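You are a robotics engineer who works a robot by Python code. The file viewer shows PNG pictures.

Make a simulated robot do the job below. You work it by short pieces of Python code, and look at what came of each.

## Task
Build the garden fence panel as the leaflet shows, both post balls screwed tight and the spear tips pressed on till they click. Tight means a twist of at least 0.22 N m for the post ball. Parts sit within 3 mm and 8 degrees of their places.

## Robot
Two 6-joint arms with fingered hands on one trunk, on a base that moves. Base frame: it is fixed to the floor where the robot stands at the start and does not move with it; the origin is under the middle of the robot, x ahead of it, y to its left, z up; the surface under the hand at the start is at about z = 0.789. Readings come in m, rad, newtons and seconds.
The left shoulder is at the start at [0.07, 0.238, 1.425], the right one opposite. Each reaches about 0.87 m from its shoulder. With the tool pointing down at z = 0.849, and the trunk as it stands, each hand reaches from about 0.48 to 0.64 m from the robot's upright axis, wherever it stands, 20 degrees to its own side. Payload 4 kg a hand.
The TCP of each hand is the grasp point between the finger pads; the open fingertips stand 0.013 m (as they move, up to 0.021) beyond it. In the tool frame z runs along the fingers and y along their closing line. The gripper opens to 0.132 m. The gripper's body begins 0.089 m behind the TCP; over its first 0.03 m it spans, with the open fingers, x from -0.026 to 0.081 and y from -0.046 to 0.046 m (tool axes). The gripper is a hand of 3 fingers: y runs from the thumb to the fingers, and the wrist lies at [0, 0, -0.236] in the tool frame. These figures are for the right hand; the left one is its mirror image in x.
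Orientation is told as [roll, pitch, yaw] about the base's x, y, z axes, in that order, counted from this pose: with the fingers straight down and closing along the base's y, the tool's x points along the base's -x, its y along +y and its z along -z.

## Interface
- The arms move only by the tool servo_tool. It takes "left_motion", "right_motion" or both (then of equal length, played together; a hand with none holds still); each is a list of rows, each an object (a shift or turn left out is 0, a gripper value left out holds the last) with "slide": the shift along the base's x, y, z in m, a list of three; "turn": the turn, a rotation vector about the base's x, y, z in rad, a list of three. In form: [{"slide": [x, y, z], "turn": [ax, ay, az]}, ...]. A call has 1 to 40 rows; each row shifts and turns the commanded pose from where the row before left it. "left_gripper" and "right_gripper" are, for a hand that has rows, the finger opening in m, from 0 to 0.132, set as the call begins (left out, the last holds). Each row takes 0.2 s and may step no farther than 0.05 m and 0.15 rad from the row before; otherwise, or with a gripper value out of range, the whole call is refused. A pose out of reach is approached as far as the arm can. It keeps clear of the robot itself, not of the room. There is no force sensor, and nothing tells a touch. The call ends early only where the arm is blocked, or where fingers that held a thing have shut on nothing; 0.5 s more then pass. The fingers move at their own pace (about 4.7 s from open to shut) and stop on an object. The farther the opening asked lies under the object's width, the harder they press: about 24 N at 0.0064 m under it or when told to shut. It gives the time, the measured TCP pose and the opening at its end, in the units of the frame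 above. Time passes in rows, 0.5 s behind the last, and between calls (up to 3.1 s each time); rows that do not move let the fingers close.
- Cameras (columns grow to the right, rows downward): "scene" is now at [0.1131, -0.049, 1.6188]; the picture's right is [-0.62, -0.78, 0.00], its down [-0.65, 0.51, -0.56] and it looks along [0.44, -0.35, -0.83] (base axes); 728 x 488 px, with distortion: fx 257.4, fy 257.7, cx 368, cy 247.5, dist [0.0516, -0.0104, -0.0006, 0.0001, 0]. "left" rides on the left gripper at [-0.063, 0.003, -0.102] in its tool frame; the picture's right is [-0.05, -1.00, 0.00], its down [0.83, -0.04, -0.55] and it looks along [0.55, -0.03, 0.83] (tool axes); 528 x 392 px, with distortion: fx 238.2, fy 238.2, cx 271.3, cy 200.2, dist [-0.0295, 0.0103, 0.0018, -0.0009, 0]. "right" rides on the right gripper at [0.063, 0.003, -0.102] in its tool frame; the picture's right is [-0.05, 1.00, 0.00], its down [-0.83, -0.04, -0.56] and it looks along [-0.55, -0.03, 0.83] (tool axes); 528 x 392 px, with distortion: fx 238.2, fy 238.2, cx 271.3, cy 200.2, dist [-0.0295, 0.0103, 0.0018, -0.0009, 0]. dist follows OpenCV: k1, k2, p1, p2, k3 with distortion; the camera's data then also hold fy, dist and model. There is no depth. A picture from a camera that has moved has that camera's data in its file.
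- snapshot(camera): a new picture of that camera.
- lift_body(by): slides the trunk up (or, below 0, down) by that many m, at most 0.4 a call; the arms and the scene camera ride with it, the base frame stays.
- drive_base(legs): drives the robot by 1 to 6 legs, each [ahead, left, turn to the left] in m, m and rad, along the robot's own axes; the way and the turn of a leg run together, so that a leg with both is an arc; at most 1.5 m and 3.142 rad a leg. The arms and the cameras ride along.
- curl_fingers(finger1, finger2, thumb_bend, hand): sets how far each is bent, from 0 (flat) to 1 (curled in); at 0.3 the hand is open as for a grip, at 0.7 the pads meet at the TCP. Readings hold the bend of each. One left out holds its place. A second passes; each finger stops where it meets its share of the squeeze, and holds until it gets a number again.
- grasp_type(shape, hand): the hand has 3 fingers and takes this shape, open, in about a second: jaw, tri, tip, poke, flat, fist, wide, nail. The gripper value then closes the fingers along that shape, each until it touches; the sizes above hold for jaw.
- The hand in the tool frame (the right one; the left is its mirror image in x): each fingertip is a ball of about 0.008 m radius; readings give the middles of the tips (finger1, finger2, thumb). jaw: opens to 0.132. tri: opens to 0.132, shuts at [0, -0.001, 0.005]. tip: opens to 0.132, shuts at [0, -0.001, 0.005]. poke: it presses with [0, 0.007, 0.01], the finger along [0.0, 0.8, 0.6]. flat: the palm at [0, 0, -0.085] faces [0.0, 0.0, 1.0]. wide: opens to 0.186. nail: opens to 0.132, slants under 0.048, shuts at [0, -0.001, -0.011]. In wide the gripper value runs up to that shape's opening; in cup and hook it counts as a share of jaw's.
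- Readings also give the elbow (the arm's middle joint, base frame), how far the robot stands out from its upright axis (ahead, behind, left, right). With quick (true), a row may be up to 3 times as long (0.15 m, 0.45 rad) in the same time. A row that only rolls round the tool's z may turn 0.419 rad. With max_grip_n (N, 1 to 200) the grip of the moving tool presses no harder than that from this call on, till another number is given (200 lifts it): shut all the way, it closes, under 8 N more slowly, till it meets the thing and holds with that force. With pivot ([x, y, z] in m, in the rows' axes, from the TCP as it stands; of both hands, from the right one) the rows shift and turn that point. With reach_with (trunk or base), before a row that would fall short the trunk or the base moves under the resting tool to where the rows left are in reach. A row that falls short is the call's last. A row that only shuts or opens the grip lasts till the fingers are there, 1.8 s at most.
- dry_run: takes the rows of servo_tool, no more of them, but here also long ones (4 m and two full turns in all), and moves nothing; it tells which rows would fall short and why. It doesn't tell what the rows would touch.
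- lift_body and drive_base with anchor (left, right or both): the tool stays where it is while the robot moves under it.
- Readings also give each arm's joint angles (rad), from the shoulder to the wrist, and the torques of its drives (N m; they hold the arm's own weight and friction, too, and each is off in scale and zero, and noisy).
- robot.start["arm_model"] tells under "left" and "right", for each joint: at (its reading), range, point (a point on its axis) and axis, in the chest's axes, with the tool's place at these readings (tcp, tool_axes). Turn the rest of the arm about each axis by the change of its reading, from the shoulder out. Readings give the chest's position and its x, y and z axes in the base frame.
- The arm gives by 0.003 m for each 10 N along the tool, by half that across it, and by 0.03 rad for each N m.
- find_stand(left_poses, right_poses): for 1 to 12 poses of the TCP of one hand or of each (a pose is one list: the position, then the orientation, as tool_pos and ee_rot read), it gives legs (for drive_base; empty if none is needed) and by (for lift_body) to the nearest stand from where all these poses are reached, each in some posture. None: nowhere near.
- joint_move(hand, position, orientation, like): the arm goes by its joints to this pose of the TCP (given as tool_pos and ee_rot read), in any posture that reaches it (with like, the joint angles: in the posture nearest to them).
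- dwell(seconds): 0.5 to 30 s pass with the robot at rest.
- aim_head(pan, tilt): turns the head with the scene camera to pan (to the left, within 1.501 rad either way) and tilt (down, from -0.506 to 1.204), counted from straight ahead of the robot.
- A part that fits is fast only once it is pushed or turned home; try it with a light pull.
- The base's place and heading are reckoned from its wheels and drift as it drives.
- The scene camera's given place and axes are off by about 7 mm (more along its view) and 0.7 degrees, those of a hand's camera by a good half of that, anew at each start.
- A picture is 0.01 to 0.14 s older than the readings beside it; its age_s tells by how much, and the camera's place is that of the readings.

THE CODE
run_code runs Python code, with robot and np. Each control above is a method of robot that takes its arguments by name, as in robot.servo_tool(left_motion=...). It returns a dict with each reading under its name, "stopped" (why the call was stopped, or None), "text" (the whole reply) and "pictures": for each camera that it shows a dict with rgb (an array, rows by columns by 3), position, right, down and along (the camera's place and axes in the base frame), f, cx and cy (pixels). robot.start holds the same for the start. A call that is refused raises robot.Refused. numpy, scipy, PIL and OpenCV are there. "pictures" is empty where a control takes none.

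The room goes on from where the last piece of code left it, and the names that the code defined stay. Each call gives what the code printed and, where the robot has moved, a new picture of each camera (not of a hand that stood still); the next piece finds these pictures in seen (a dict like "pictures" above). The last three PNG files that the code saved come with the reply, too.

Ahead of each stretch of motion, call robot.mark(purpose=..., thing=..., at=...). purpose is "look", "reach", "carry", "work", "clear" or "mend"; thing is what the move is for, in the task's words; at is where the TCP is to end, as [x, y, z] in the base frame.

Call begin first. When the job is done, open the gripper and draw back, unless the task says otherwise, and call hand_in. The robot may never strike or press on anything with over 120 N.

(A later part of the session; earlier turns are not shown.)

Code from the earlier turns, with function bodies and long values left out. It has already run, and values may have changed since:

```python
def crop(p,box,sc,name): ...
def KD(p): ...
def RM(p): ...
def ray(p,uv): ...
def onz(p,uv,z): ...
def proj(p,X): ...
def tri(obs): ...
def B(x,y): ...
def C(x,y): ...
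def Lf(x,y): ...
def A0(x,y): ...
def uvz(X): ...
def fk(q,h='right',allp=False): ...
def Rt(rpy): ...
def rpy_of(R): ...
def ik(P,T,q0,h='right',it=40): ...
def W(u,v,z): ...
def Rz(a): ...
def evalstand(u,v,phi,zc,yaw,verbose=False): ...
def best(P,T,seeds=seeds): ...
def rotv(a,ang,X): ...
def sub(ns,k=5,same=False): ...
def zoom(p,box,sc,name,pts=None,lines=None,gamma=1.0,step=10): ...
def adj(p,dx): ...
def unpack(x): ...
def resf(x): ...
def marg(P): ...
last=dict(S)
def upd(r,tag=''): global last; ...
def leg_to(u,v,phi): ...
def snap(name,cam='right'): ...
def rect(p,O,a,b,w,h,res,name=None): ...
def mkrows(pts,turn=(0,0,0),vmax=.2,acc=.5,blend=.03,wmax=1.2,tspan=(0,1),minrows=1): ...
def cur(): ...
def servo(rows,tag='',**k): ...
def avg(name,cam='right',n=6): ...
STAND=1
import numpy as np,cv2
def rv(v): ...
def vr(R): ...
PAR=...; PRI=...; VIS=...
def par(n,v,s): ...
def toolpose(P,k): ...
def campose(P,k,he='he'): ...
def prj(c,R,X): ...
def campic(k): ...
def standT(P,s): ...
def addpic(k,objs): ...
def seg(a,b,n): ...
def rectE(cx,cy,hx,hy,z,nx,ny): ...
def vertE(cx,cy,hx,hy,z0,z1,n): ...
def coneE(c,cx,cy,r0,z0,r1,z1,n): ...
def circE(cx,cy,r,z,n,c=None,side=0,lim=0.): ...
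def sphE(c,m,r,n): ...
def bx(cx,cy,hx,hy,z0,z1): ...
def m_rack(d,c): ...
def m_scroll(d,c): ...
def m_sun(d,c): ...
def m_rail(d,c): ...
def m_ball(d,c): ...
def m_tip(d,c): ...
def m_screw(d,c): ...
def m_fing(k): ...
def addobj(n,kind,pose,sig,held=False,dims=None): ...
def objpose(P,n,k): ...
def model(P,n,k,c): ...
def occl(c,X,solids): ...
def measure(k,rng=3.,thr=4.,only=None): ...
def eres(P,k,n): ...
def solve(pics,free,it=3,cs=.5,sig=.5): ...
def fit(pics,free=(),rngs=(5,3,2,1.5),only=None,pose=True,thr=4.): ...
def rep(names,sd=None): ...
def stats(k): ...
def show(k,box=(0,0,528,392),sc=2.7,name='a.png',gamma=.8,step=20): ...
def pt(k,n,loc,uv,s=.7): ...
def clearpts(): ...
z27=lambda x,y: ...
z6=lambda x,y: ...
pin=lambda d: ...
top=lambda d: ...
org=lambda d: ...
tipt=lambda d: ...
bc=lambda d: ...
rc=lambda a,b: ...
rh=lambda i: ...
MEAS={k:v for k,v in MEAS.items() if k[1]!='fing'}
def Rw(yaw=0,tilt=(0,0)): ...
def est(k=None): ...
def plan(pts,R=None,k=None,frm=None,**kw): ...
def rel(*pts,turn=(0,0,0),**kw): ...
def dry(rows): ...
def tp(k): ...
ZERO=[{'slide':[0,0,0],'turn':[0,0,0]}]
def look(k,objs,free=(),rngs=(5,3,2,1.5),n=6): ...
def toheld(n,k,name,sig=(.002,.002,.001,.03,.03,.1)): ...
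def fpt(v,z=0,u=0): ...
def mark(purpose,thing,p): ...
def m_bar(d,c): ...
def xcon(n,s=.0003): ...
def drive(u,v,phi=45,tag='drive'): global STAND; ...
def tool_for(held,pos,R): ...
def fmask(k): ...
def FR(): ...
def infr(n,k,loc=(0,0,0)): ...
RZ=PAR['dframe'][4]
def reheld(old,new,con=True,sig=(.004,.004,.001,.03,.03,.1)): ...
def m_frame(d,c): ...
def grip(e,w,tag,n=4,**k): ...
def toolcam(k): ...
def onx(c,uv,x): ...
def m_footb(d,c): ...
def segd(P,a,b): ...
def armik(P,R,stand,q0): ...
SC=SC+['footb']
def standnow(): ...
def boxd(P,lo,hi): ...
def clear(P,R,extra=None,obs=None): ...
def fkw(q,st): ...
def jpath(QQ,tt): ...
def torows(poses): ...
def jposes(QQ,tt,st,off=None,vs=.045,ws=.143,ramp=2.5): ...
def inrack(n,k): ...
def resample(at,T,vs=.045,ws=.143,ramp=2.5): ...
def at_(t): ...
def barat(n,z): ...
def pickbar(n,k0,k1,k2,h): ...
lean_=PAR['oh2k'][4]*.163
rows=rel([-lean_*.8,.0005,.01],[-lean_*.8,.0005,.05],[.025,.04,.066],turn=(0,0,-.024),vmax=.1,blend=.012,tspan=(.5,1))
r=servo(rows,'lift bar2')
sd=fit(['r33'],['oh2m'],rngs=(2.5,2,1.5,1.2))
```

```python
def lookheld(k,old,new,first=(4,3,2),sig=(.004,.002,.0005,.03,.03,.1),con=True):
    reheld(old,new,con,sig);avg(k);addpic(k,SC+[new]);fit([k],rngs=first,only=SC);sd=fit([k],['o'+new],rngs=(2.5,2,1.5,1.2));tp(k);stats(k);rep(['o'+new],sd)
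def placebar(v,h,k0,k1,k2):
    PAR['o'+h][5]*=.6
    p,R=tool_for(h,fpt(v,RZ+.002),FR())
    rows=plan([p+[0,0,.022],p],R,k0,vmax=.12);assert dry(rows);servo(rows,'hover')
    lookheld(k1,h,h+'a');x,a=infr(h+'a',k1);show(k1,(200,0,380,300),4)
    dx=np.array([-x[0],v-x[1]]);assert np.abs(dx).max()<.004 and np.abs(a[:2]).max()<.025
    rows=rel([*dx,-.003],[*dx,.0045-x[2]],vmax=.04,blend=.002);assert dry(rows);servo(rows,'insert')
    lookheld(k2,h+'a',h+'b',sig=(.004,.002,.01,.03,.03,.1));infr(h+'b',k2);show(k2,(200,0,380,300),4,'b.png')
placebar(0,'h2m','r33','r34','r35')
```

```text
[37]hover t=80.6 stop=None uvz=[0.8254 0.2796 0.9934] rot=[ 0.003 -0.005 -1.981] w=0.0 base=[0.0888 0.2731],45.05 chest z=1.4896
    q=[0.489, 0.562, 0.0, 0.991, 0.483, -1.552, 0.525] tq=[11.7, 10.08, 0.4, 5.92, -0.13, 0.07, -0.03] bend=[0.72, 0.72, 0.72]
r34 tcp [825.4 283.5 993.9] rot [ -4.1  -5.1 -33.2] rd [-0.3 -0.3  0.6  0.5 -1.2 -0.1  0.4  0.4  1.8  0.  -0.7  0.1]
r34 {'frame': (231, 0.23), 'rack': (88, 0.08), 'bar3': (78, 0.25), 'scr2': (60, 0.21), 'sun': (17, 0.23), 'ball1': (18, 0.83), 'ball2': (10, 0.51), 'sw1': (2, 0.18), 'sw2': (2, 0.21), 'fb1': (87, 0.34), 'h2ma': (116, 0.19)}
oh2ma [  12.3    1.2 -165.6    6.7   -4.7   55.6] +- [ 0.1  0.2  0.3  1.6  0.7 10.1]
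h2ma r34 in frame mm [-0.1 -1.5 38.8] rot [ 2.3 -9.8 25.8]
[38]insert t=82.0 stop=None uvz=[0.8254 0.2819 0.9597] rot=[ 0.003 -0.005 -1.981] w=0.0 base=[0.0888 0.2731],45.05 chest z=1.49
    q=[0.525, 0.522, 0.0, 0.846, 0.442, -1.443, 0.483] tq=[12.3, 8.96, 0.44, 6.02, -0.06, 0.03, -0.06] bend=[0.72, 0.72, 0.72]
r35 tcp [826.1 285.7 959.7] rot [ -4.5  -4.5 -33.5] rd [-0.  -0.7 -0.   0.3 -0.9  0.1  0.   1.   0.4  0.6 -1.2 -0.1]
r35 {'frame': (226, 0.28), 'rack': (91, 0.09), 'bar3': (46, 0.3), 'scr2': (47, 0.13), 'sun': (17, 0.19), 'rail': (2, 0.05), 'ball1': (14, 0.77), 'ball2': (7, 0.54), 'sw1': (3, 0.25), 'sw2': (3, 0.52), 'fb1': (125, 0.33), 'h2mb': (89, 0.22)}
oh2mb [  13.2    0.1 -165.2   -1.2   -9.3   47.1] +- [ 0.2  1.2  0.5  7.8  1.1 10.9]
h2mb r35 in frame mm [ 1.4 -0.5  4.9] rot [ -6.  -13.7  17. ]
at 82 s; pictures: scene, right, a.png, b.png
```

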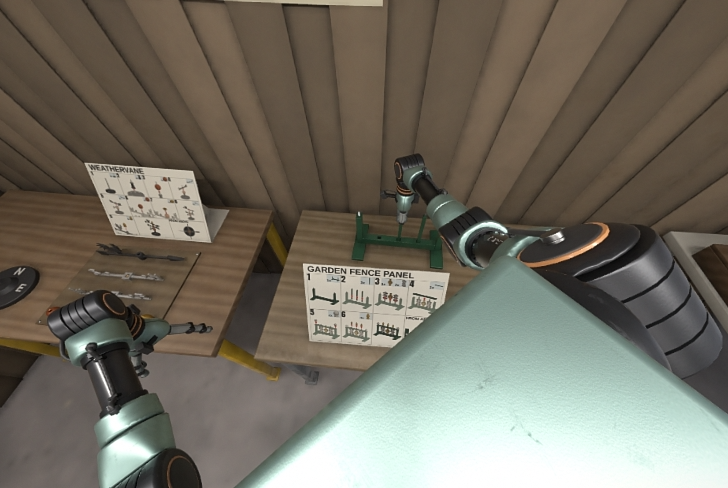

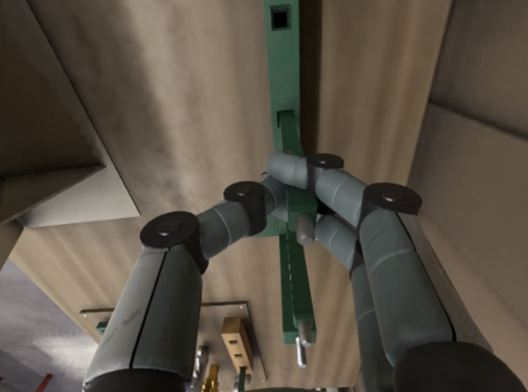

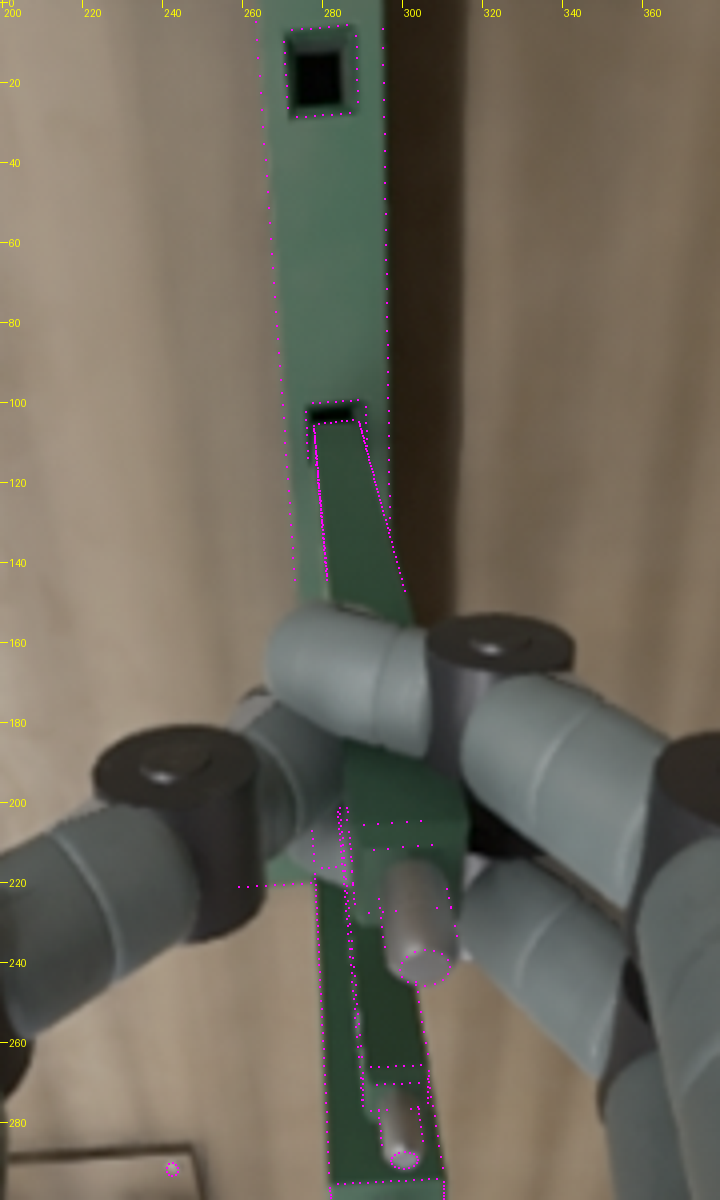

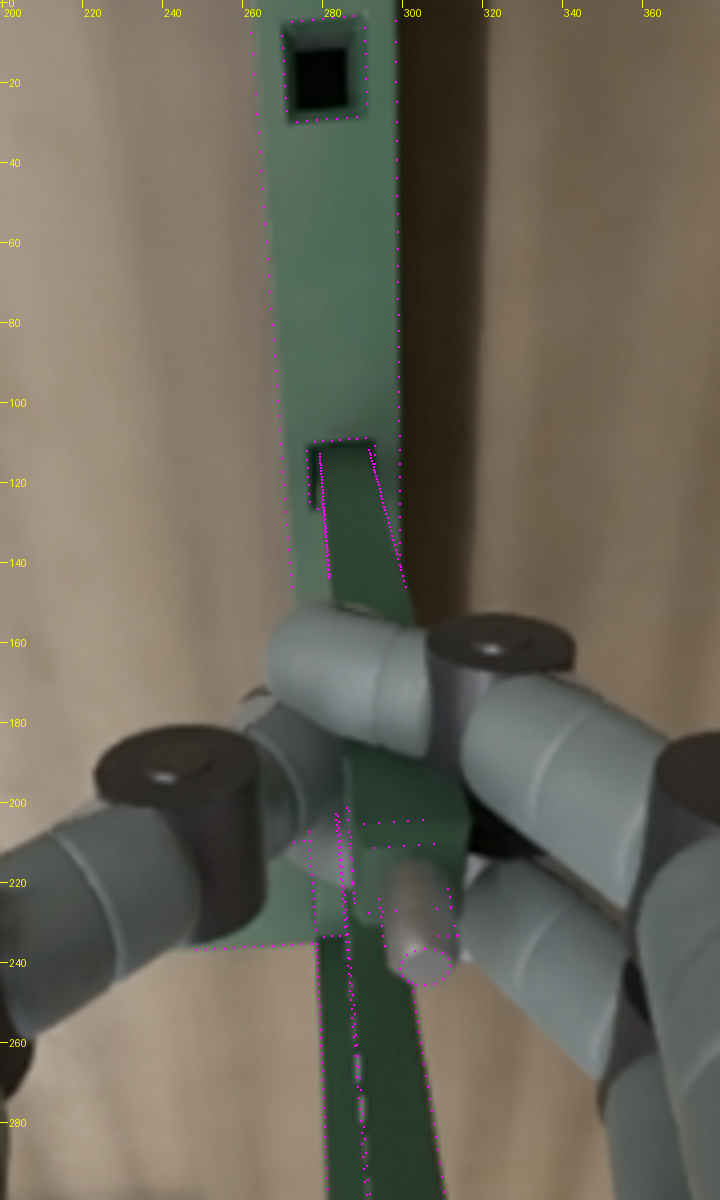

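```python
def releasebar(n,v,k):
    mark('clear','bar in the frame',est()[0]+[-.1,0,.07])
    r=upd(robot.curl_fingers(finger1=0.58,thumb_bend=.66,hand='right'),'unwedge');print(r['right_fingertips'])
    r=servo(ZERO,'open',right_gripper=.04);print(r['right_fingertips'])
    addobj(n,'bar',np.r_[fpt(v,.0038)-[0,0,PAR['z0'][0]],0,0,0],[.0007,.0007,.006,.03,.03,.1]);SC.append(n)
    look(k,SC+['fing'],['o'+n],rngs=(8,5,3,2,1.5));infr(n,k);infr(n,k,(0,0,.205));show(k,(180,0,400,392),3.2)
releasebar('fb2',0,'r36')
```

```text
[39]unwedge t=83.2 stop=None uvz=[0.8248 0.2824 0.9614] rot=[ 0.002 -0.004 -1.977] w=0.0175 base=[0.0888 0.2731],45.05 chest z=1.4896
    q=[0.527, 0.522, 0.0, 0.846, 0.445, -1.447, 0.482] tq=[12.98, 9.76, 0.3, 5.41, -0.24, 0.2, 0.0] bend=[0.63, 0.7, 0.68]
[[0.0118, 0.02, 0.0047], [-0.0121, 0.0081, 0.0041], [0.0006, -0.0108, 0.0024]]
[40]open t=84.7 stop=None uvz=[0.8251 0.2818 0.9599] rot=[ 0.003 -0.006 -1.979] w=0.0457 base=[0.0889 0.2732],45.05 chest z=1.4889
    q=[0.524, 0.52, 0.0, 0.85, 0.443, -1.447, 0.485] tq=[11.52, 9.49, 0.0, 5.71, -0.01, -0.14, -0.04] bend=[0.53, 0.56, 0.58]
[[0.0127, 0.0353, 0.0054], [-0.0116, 0.031, 0.0049], [-0.0004, -0.0292, 0.0043]]
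r36 tcp [825.4 286.  960.5] rot [ -4.1  -3.5 -32.6] rd [ 0.2  0.1  0.7  1.1 -0.3 -0.2 -0.3 -0.1  0.4  0.3 -1.   0.2]
r36 {'frame': (329, 0.25), 'rack': (94, 0.08), 'bar3': (49, 0.29), 'scr1': (55, 0.15), 'scr2': (49, 0.14), 'sun': (17, 0.15), 'ball1': (16, 0.71), 'ball2': (8, 0.55), 'sw2': (4, 0.55), 'fb1': (175, 0.44), 'footb': (21, 0.1), 'fb2': (164, 0.47), 'fing': (19, 0.68)}
ofb2 [840.  285.1   7.8 -12.5 -11.5  42.8] +- [0.2 0.6 0.7 5.  1.  8.1]
fb2 r36 in frame mm [1.3 0.  7.8] rot [-12.5 -11.5  46.2]
fb2 r36 in frame mm [ -1.1   2.5 212.7] rot [-12.5 -11.5  46.2]
at 85 s; pictures: scene, right, a.png
```

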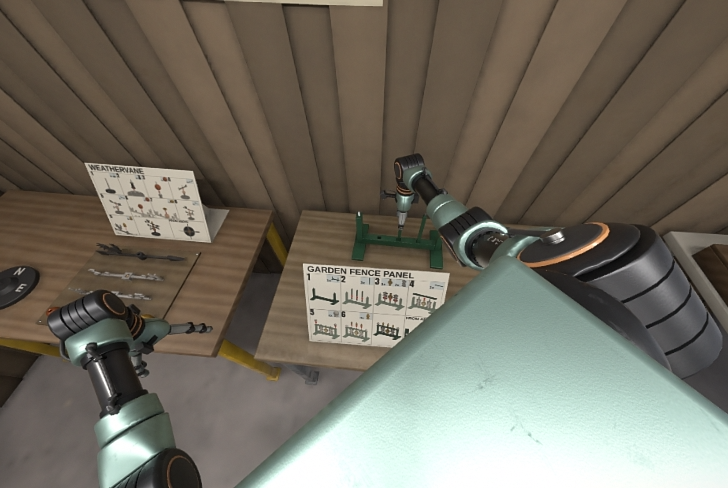

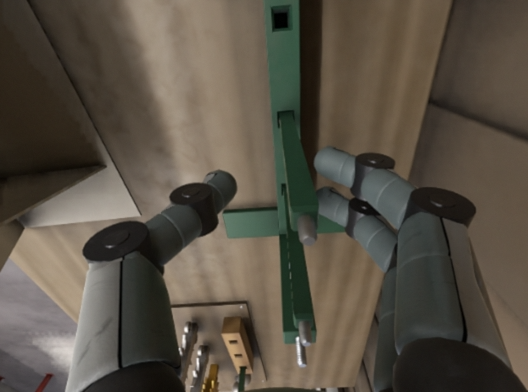

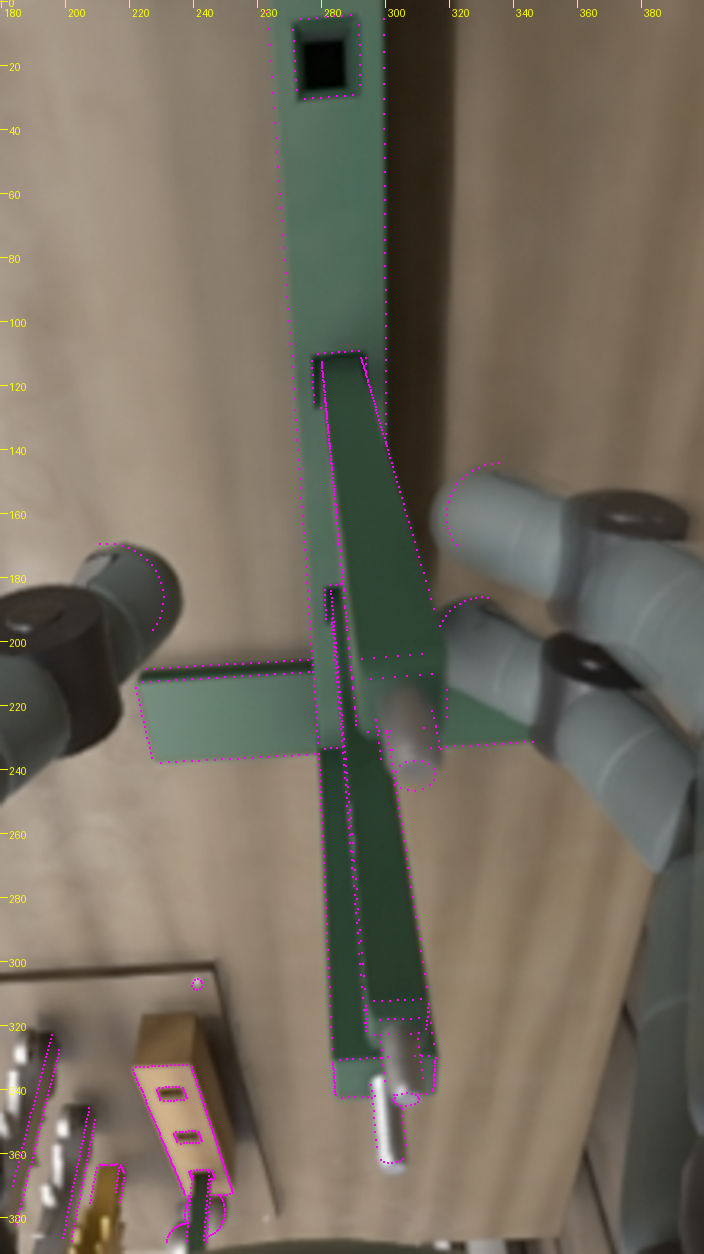

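```python
PAR['ofb2']=PRI['ofb2'][0].copy()
look('r36',SC+['fing'],['ofb2','ofb1'],rngs=(8,5,3,2,1.5));x,a=infr('fb2','r36');infr('fb2','r36',(0,0,.205));infr('fb1','r36',(0,0,.205));show('r36',(180,0,400,392),3.2)
assert x[2]<.007
p,A=est('r36')
mark('reach','third bar in the rack',barat('bar3',.957))
rows=plan([p+[.008,0,.066],[.72,.235,1.03]],Rw(.02),'r36',tspan=(.3,1),blend=.012);assert dry(rows);servo(rows,'clear bar2')
drive(.10,-.225)
look('r37',SC+['fing'],rngs=(8,6,4,3,2,1.5));rep(['S%d'%STAND])
```

```text
r36 tcp [826.  286.2 959.9] rot [ -5.1  -3.3 -32.8] rd [ 0.2  0.1 -0.   0.5 -0.2 -0.2 -0.3 -0.1 -0.2 -0.3 -0.9  0.2]
r36 {'frame': (328, 0.24), 'rack': (94, 0.08), 'bar3': (49, 0.3), 'scr1': (58, 0.15), 'scr2': (49, 0.13), 'sun': (17, 0.1), 'ball1': (16, 0.82), 'ball2': (7, 0.37), 'sw2': (4, 0.58), 'fb1': (177, 0.14), 'footb': (21, 0.09), 'fb2': (175, 0.4), 'fing': (23, 0.73)}
ofb2 [839.7 285.2   3.9  -0.6  -7.6   9.2] +- [0.2 0.6 0.6 4.6 1.1 7.5]
ofb1 [838.6 205.    2.4  10.4   1.4  33.2] +- [0.1 0.7 0.6 7.1 1.2 8.1]
fb2 r36 in frame mm [1.1 0.1 3.9] rot [-0.6 -7.6 12.6]
fb2 r36 in frame mm [ -0.5   0.2 208.9] rot [-0.6 -7.6 12.6]
fb1 r36 in frame mm [  0.5 -82.2 207.4] rot [10.4  1.4 36.6]
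[41]clear bar2 t=87.0 stop=None uvz=[0.7179 0.2308 1.0321] rot=[-0.001 -0.001 -1.926] w=0.0402 base=[0.0888 0.2731],45.05 chest z=1.4886
    q=[-0.023, 0.838, 0.0, 1.674, 0.838, -1.618, 0.845] tq=[6.85, 11.79, 0.04, 4.25, -0.04, -0.12, -0.14] bend=[0.58, 0.58, 0.58]
[42]drive t=90.1 stop=None uvz=[ 0.7203 -0.2661  1.0293] rot=[-0.004 -0.002 -1.94 ] w=0.0402 base=[ 0.0922 -0.2201],44.48 chest z=1.489
    q=[-0.021, 0.836, 0.0, 1.67, 0.838, -1.618, 0.843] tq=[5.97, 12.27, 0.51, 4.51, -0.05, 0.06, -0.02] bend=[0.58, 0.58, 0.58]
r37 tcp [ 723.9 -262.4 1029.8] rot [-1.9  3.6  8.4] rd [ 0.3 -0.5  0.6  0.1 -0.2 -0.5 -0.4  0.7 -0.4 -0.3  0.3  0.5]
r37 {'rack': (145, 0.11), 'bar3': (135, 0.21), 'scr2': (115, 0.18), 'sun': (11, 0.38), 'rail': (297, 0.11), 'ball1': (21, 0.24), 'ball2': (29, 0.42), 'tip2': (57, 0.13), 'tip3': (47, 0.13), 'fing': (57, 0.34)}
S8 [3.4 4.1 3.3] +-
at 90 s; pictures: scene, right, left, a.png
```

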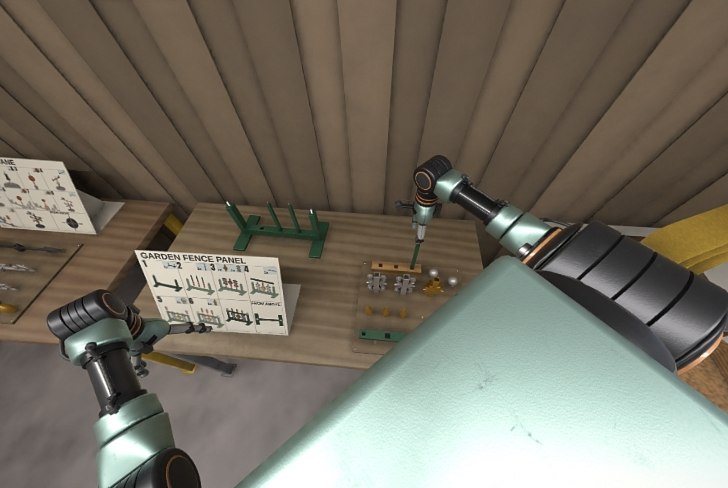

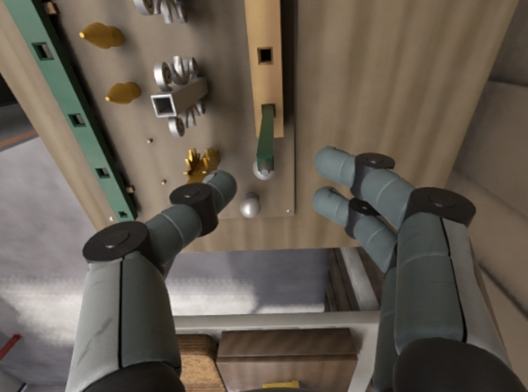

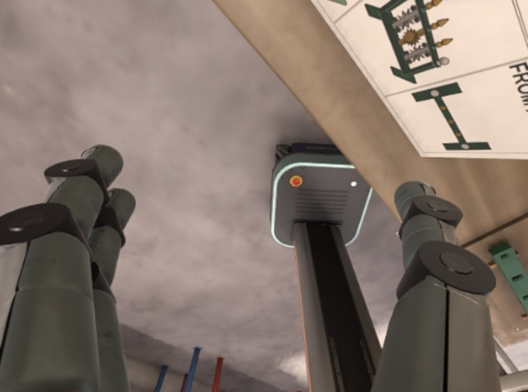

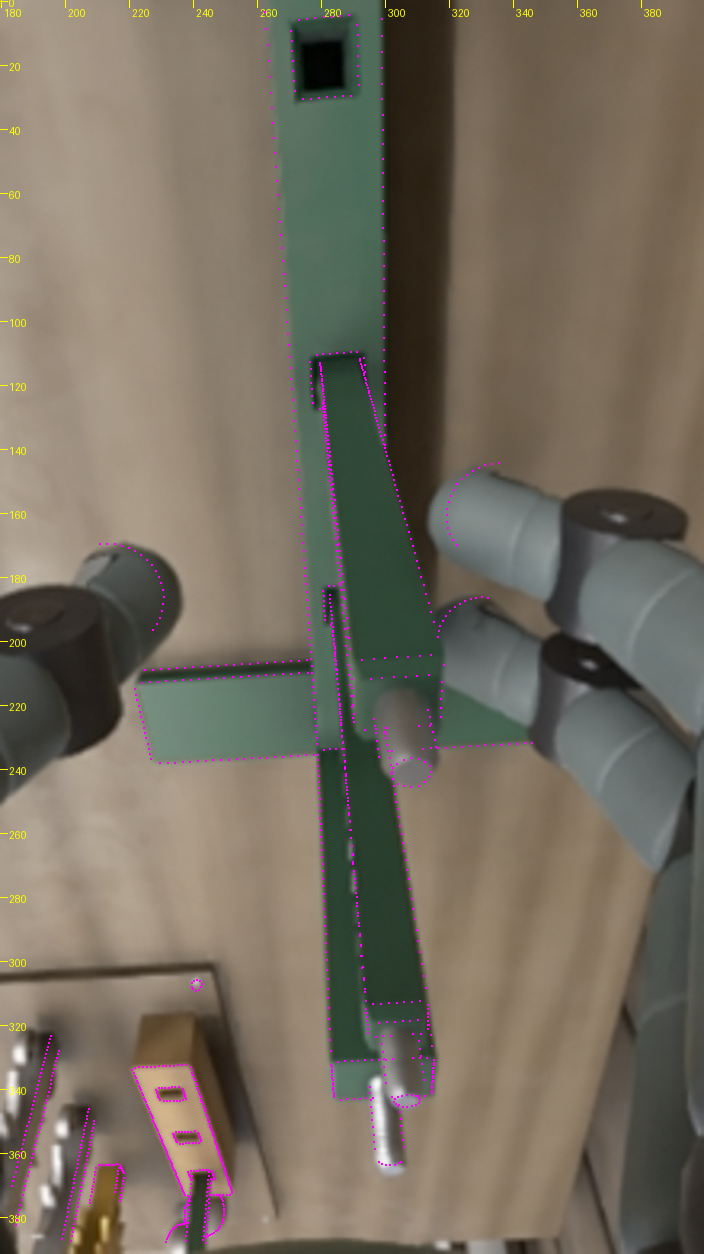

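```python
n='bar3';off=np.array([-.005,-.0005,0])
g=barat(n,.957)+off
rows=plan([g+[0,0,.05],g],Rw(.015),'r37',vmax=.12,blend=.012);assert dry(rows);servo(rows,'down '+n,right_gripper=.032)
look('r38',SC+['fing'],rngs=(3,2,1.5));e=est('r38')[0]-g;print(e*1000)
assert np.abs(e[:2]).max()<.004
grip([0,e[1] if abs(e[1])>.0007 else 0,0],0.0,'grip '+n,n=6,max_grip_n=22)
SC.remove(n);avg('r39');addpic('r39',SC);fit(['r39'],rngs=(3,2,1.5));toheld(n,'r39','h3',(.001,.001,.0005,.03,.03,.1));xcon('h3',.0005);VIS['r39'].append('h3')
PAR['oh3'][4]=(last['right_fingertips'][2][1]+.0125-PAR['oh3'][0])/.163
sd=fit(['r39'],['oh3'],rngs=(4,3,2,1.5));tp('r39');rep(['oh3'],sd);stats('r39');show('r39',(200,70,360,260),6)
```

```text
[43]down bar3 t=91.5 stop=None uvz=[ 0.7071 -0.2788  0.9575] rot=[ 0.001 -0.004 -1.93 ] w=0.0327 base=[ 0.0923 -0.2203],44.48 chest z=1.4896
    q=[-0.065, 0.712, 0.0, 1.541, 0.71, -1.482, 0.742] tq=[6.28, 10.2, 0.27, 4.65, -0.13, 0.05, -0.08] bend=[0.61, 0.61, 0.6]
r38 tcp [ 712.2 -274.3  957. ] rot [-0.4 -2.  17.7] rd [ 0.5  0.4 -0.6  2.  -0.5 -0.4 -0.7 -0.6  0.7  0.1  0.2  0.3]
r38 {'rack': (132, 0.18), 'bar3': (183, 0.16), 'scr2': (138, 0.34), 'sun': (6, 0.43), 'rail': (191, 0.11), 'ball1': (33, 0.22), 'ball2': (58, 0.36), 'tip2': (40, 0.24), 'tip3': (63, 0.17), 'fing': (52, 0.49)}
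[-0.2169 -2.8291  0.0023]
[44]grip bar3 t=93.4 stop=None uvz=[ 0.7071 -0.2757  0.9563] rot=[ 0.001 -0.004 -1.93 ] w=0.0033 base=[ 0.0923 -0.2203],44.48 chest z=1.4896
    q=[-0.056, 0.7, 0.0, 1.539, 0.698, -1.489, 0.74] tq=[6.91, 10.19, 0.22, 4.96, 0.0, -0.03, -0.08] bend=[0.73, 0.72, 0.71]
[[0.012, 0.0011, 0.0004], [-0.0121, 0.0049, 0.0035], [-0.0006, -0.004, 0.0006]]
oh3 [   5.     0.1 -166.7   -0.8    0.7  -28.8] +- 
r39 tcp [ 712.3 -271.3  956.4] rot [-1.1 -2.4 17.1] rd [ 0.8 -0.7  0.1  1.6 -0.7 -0.4 -1.1  1.  -0.6  0.7  0.6  0.2]
oh3 [   5.1    0.5 -167.1    0.2   21.2   55.9] +- [0.2 0.8 0.4 4.6 0.9 9.8]
r39 {'rack': (125, 0.11), 'scr2': (137, 0.3), 'sun': (12, 0.37), 'rail': (242, 0.1), 'ball2': (34, 0.33), 'tip2': (51, 0.24), 'tip3': (65, 0.16), 'h3': (91, 0.16)}
at 93 s; pictures: scene, right, a.png
```

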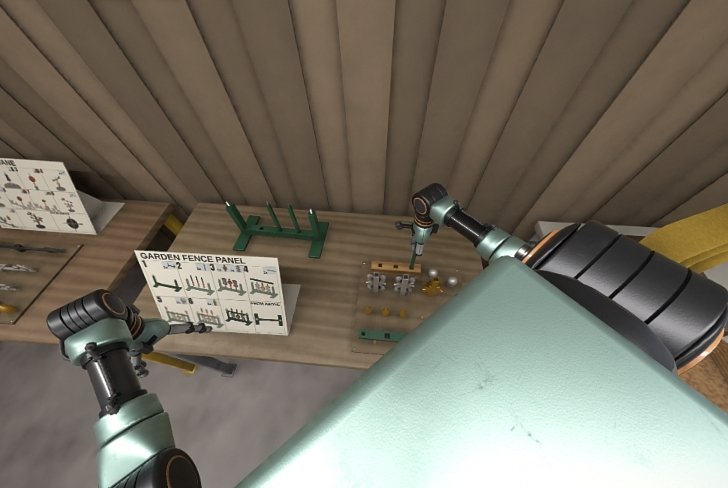

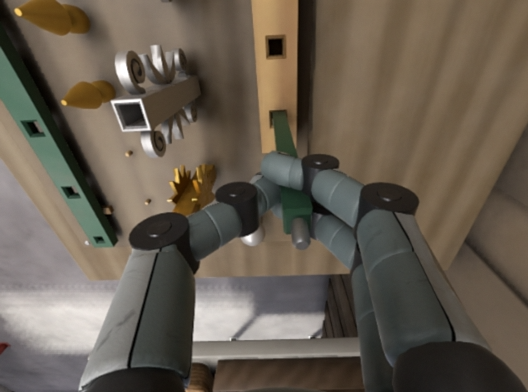

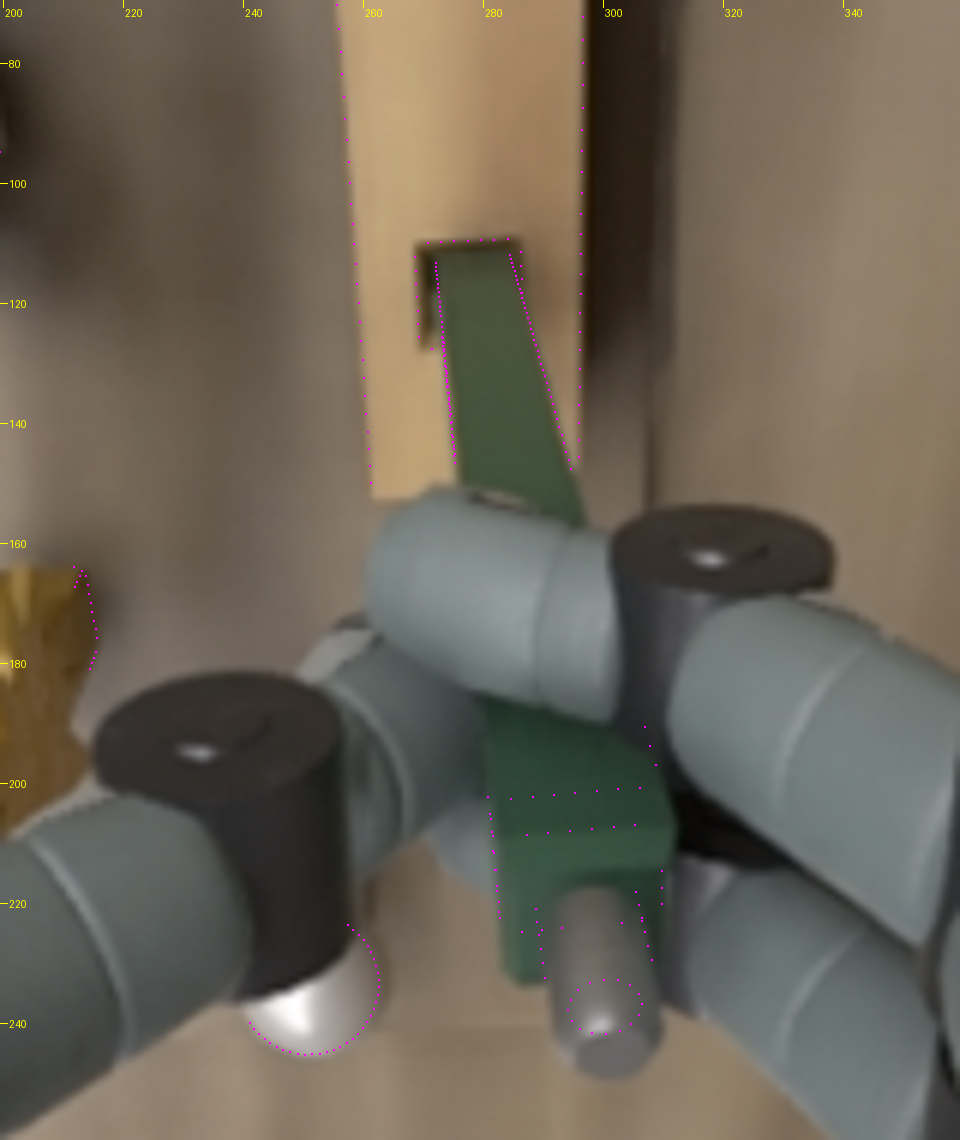

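```python
mark('carry','third bar to the left hole of the frame',fpt(.08,.17))
rows=rel([-.003,0,.01],[-.003,0,.05],[.025,.05,.066],turn=(0,0,-.024),vmax=.1,blend=.012,tspan=(.5,1))
assert dry(rows);r=servo(rows,'lift bar3');print(r['right_fingertips'])
addobj('h3b','bar',[.008,0,-.164,0,.007,0.02],[.003,.002,.002,.03,.03,.1],True)
lookheld('r40','h3b','h3c',sig=(.004,.002,.002,.03,.03,.1));show('r40',(200,70,360,260),6,'b.png')
assert np.median(np.abs(eres(PAR,'r40','h3c')))<.35
drive(.105,.345)
lookheld('r41','h3c','h3d',first=(7,5,3,2),sig=(.004,.002,.001,.03,.03,.1));show('r41',(200,0,420,280),4.4)
```

```text
[45]lift bar3 t=95.3 stop=None uvz=[ 0.7316 -0.2272  1.0235] rot=[-0.001 -0.001 -1.952] w=0.0 base=[ 0.0923 -0.2203],44.48 chest z=1.4893
    q=[0.136, 0.66, 0.0, 1.571, 0.66, -1.707, 0.782] tq=[8.31, 9.44, 0.65, 5.02, -0.17, 0.08, -0.06] bend=[0.73, 0.72, 0.73]
[[0.0116, 0.0009, 0.0036], [-0.0117, 0.0028, 0.0024], [-0.0006, -0.004, 0.0006]]
r40 tcp [ 736.3 -222.2 1023.2] rot [ 0.   2.  -3.4] rd [ 0.2 -0.1 -0.4  0.6  0.5  0.5 -0.3  0.1 -0.8  0.6 -0.3 -0.6]
r40 {'rack': (169, 0.1), 'scr1': (125, 0.22), 'scr2': (115, 0.2), 'sun': (11, 0.36), 'rail': (300, 0.11), 'ball2': (7, 0.34), 'tip1': (55, 0.26), 'tip2': (56, 0.15), 'tip3': (54, 0.11), 'h3c': (65, 0.27)}
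oh3c [   4.9   -1.6 -163.   -10.4   24.7   32.1] +- [ 0.2  1.6  0.6  9.7  1.2 16.2]
[46]drive t=99.1 stop=None uvz=[0.7404 0.3408 1.0236] rot=[-0.001 -0.001 -1.949] w=0.0 base=[0.0968 0.3424],44.53 chest z=1.4879
    q=[0.136, 0.66, 0.0, 1.571, 0.66, -1.707, 0.782] tq=[8.12, 10.7, 0.46, 5.41, 0.05, 0.05, -0.06] bend=[0.73, 0.72, 0.73]
r41 tcp [ 743.2  346.5 1023.2] rot [-1.8  1.6 -0.5] rd [ 1.1 -1.  -0.5 -0.4  0.3  0.1 -1.5  1.3 -0.8 -1.   0.6 -0.2]
r41 {'frame': (245, 0.14), 'rack': (86, 0.2), 'scr1': (60, 0.31), 'scr2': (67, 0.38), 'sun': (10, 0.32), 'ball1': (21, 0.38), 'ball2': (23, 0.74), 'tip2': (5, 0.42), 'tip3': (21, 0.22), 'sw2': (4, 0.41), 'footb': (1, 0.92), 'fb2': (33, 0.11), 'h3d': (20, 0.33)}
oh3d [   6.8   -1.5 -163.1   -9.5   14.9   -0.2] +- [ 2.1  1.6  0.6 10.  10.5 44.1]
at 99 s; pictures: scene, right, left, b.png, a.png
```

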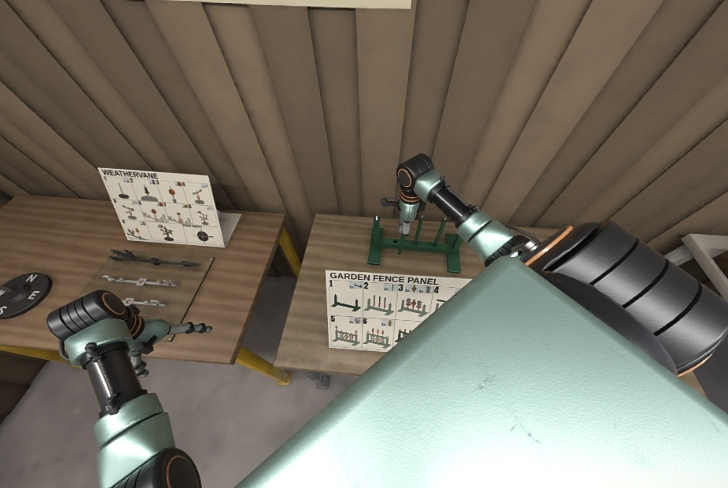

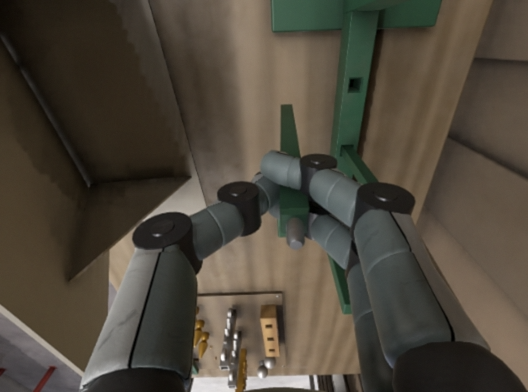

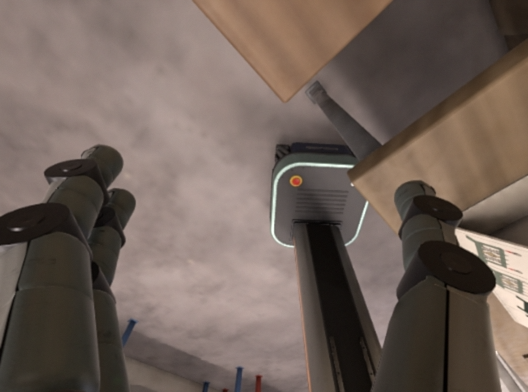

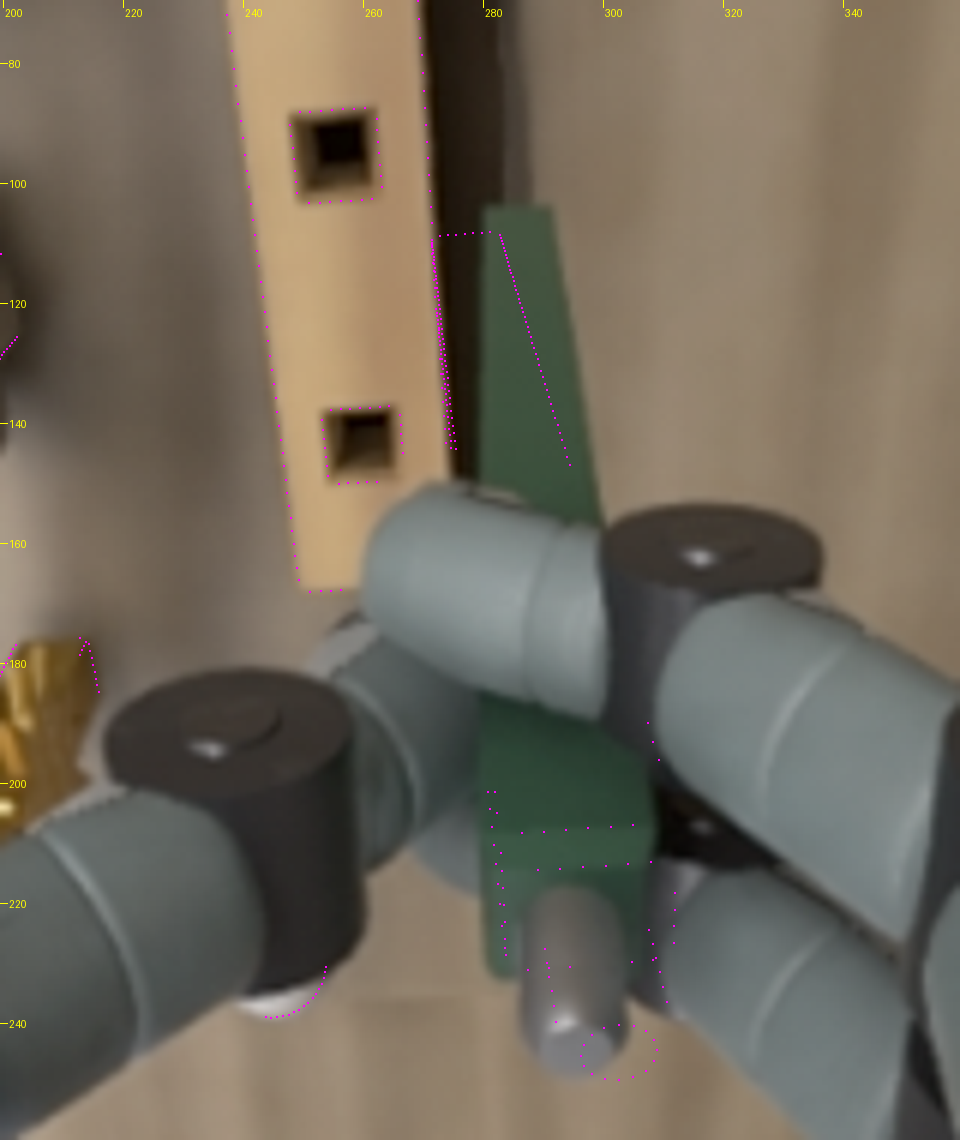

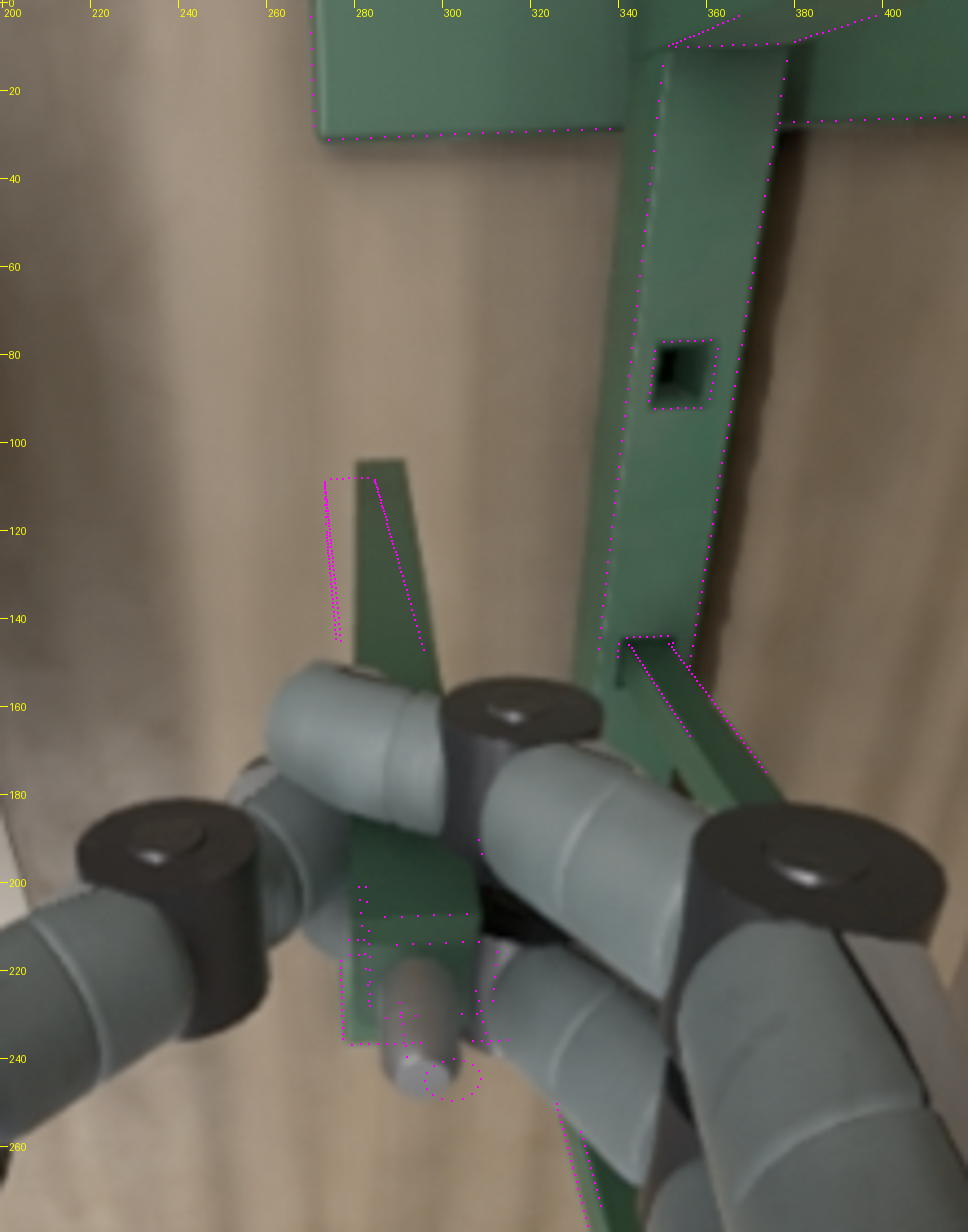

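```python
addobj('h3d','bar',[.0148,.003,-.163,.018,-.038,0.0],[.003,.002,.002,.03,.03,.1],True)
sd=fit(['r41'],['oh3d'],rngs=(2.5,2,1.5,1.2));rep(['oh3d'],sd);stats('r41');show('r41',(240,80,340,260),5,'c.png')
assert len(MEAS[('r41','h3d')][0])>100 and np.median(np.abs(eres(PAR,'r41','h3d')))<.25
placebar(.08,'h3d','r41','r42','r43')
```

```text
oh3d [  14.4    2.6 -164.4   16.2  -34.2  -21.1] +- [ 0.1  0.2  0.3  1.7  0.8 10.9]
r41 {'frame': (247, 0.15), 'rack': (86, 0.2), 'scr1': (60, 0.31), 'scr2': (67, 0.38), 'sun': (10, 0.32), 'ball1': (21, 0.38), 'ball2': (23, 0.74), 'tip2': (5, 0.42), 'tip3': (21, 0.22), 'sw2': (4, 0.41), 'fb2': (33, 0.1), 'h3d': (140, 0.08)}
[47]hover t=100.8 stop=None uvz=[0.8289 0.3579 0.994 ] rot=[-0.035 -0.012 -1.943] w=0.0 base=[0.0968 0.3425],44.53 chest z=1.4893
    q=[0.527, 0.529, 0.0, 0.96, 0.456, -1.587, 0.48] tq=[12.07, 8.75, 0.36, 6.13, -0.1, 0.04, -0.01] bend=[0.73, 0.72, 0.73]
r42 tcp [830.1 364.3 994.4] rot [-11.7  32.5   7.8] rd [-0.   0.   0.5  0.2 -1.4 -0.2  0.  -0.   0.3  0.5  0.2  0.2]
r42 {'frame': (379, 0.23), 'rack': (85, 0.08), 'scr1': (2, 0.09), 'scr2': (36, 0.22), 'sun': (17, 0.24), 'ball1': (20, 0.29), 'ball2': (21, 0.58), 'sw1': (1, 0.53), 'sw2': (3, 0.6), 'fb1': (39, 0.5), 'footb': (9, 0.07), 'fb2': (61, 0.23), 'h3da': (112, 0.09)}
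oh3da [  14.8    2.9 -164.2   17.7  -36.    -8. ] +- [ 0.2  0.2  0.3  1.6  1.  15.7]
h3da r42 in frame mm [ 0.6 80.3 40.1] rot [ 6.  -3.4  3.1]
[48]insert t=102.1 stop=None uvz=[0.8278 0.357  0.9577] rot=[-0.033 -0.012 -1.943] w=0.0 base=[0.0968 0.3425],44.53 chest z=1.4893
    q=[0.552, 0.496, 0.0, 0.817, 0.422, -1.47, 0.44] tq=[12.45, 9.02, 0.46, 5.81, 0.02, -0.02, 0.0] bend=[0.73, 0.72, 0.73]
r43 tcp [829.1 364.1 957.9] rot [-11.8  31.4   8.2] rd [ 0.3 -0.3  0.2  0.2 -0.9  0.1 -0.4  0.4  1.4  0.3 -0.3 -0.1]
r43 {'frame': (375, 0.25), 'rack': (83, 0.08), 'scr2': (25, 0.13), 'sun': (17, 0.3), 'ball1': (7, 0.76), 'sw1': (3, 0.01), 'sw2': (3, 0.58), 'fb1': (42, 0.4), 'footb': (25, 0.02), 'fb2': (82, 0.18), 'h3db': (91, 0.12)}
oh3db [  15.4    2.1 -163.8   11.4  -39.7   24.9] +- [ 0.2  1.   0.4  6.3  1.2 18.9]
h3db r43 in frame mm [ 0.4 79.2  4. ] rot [ 0.1 -8.1 36.5]
at 102 s; pictures: scene, right, c.png, a.png, b.png
```

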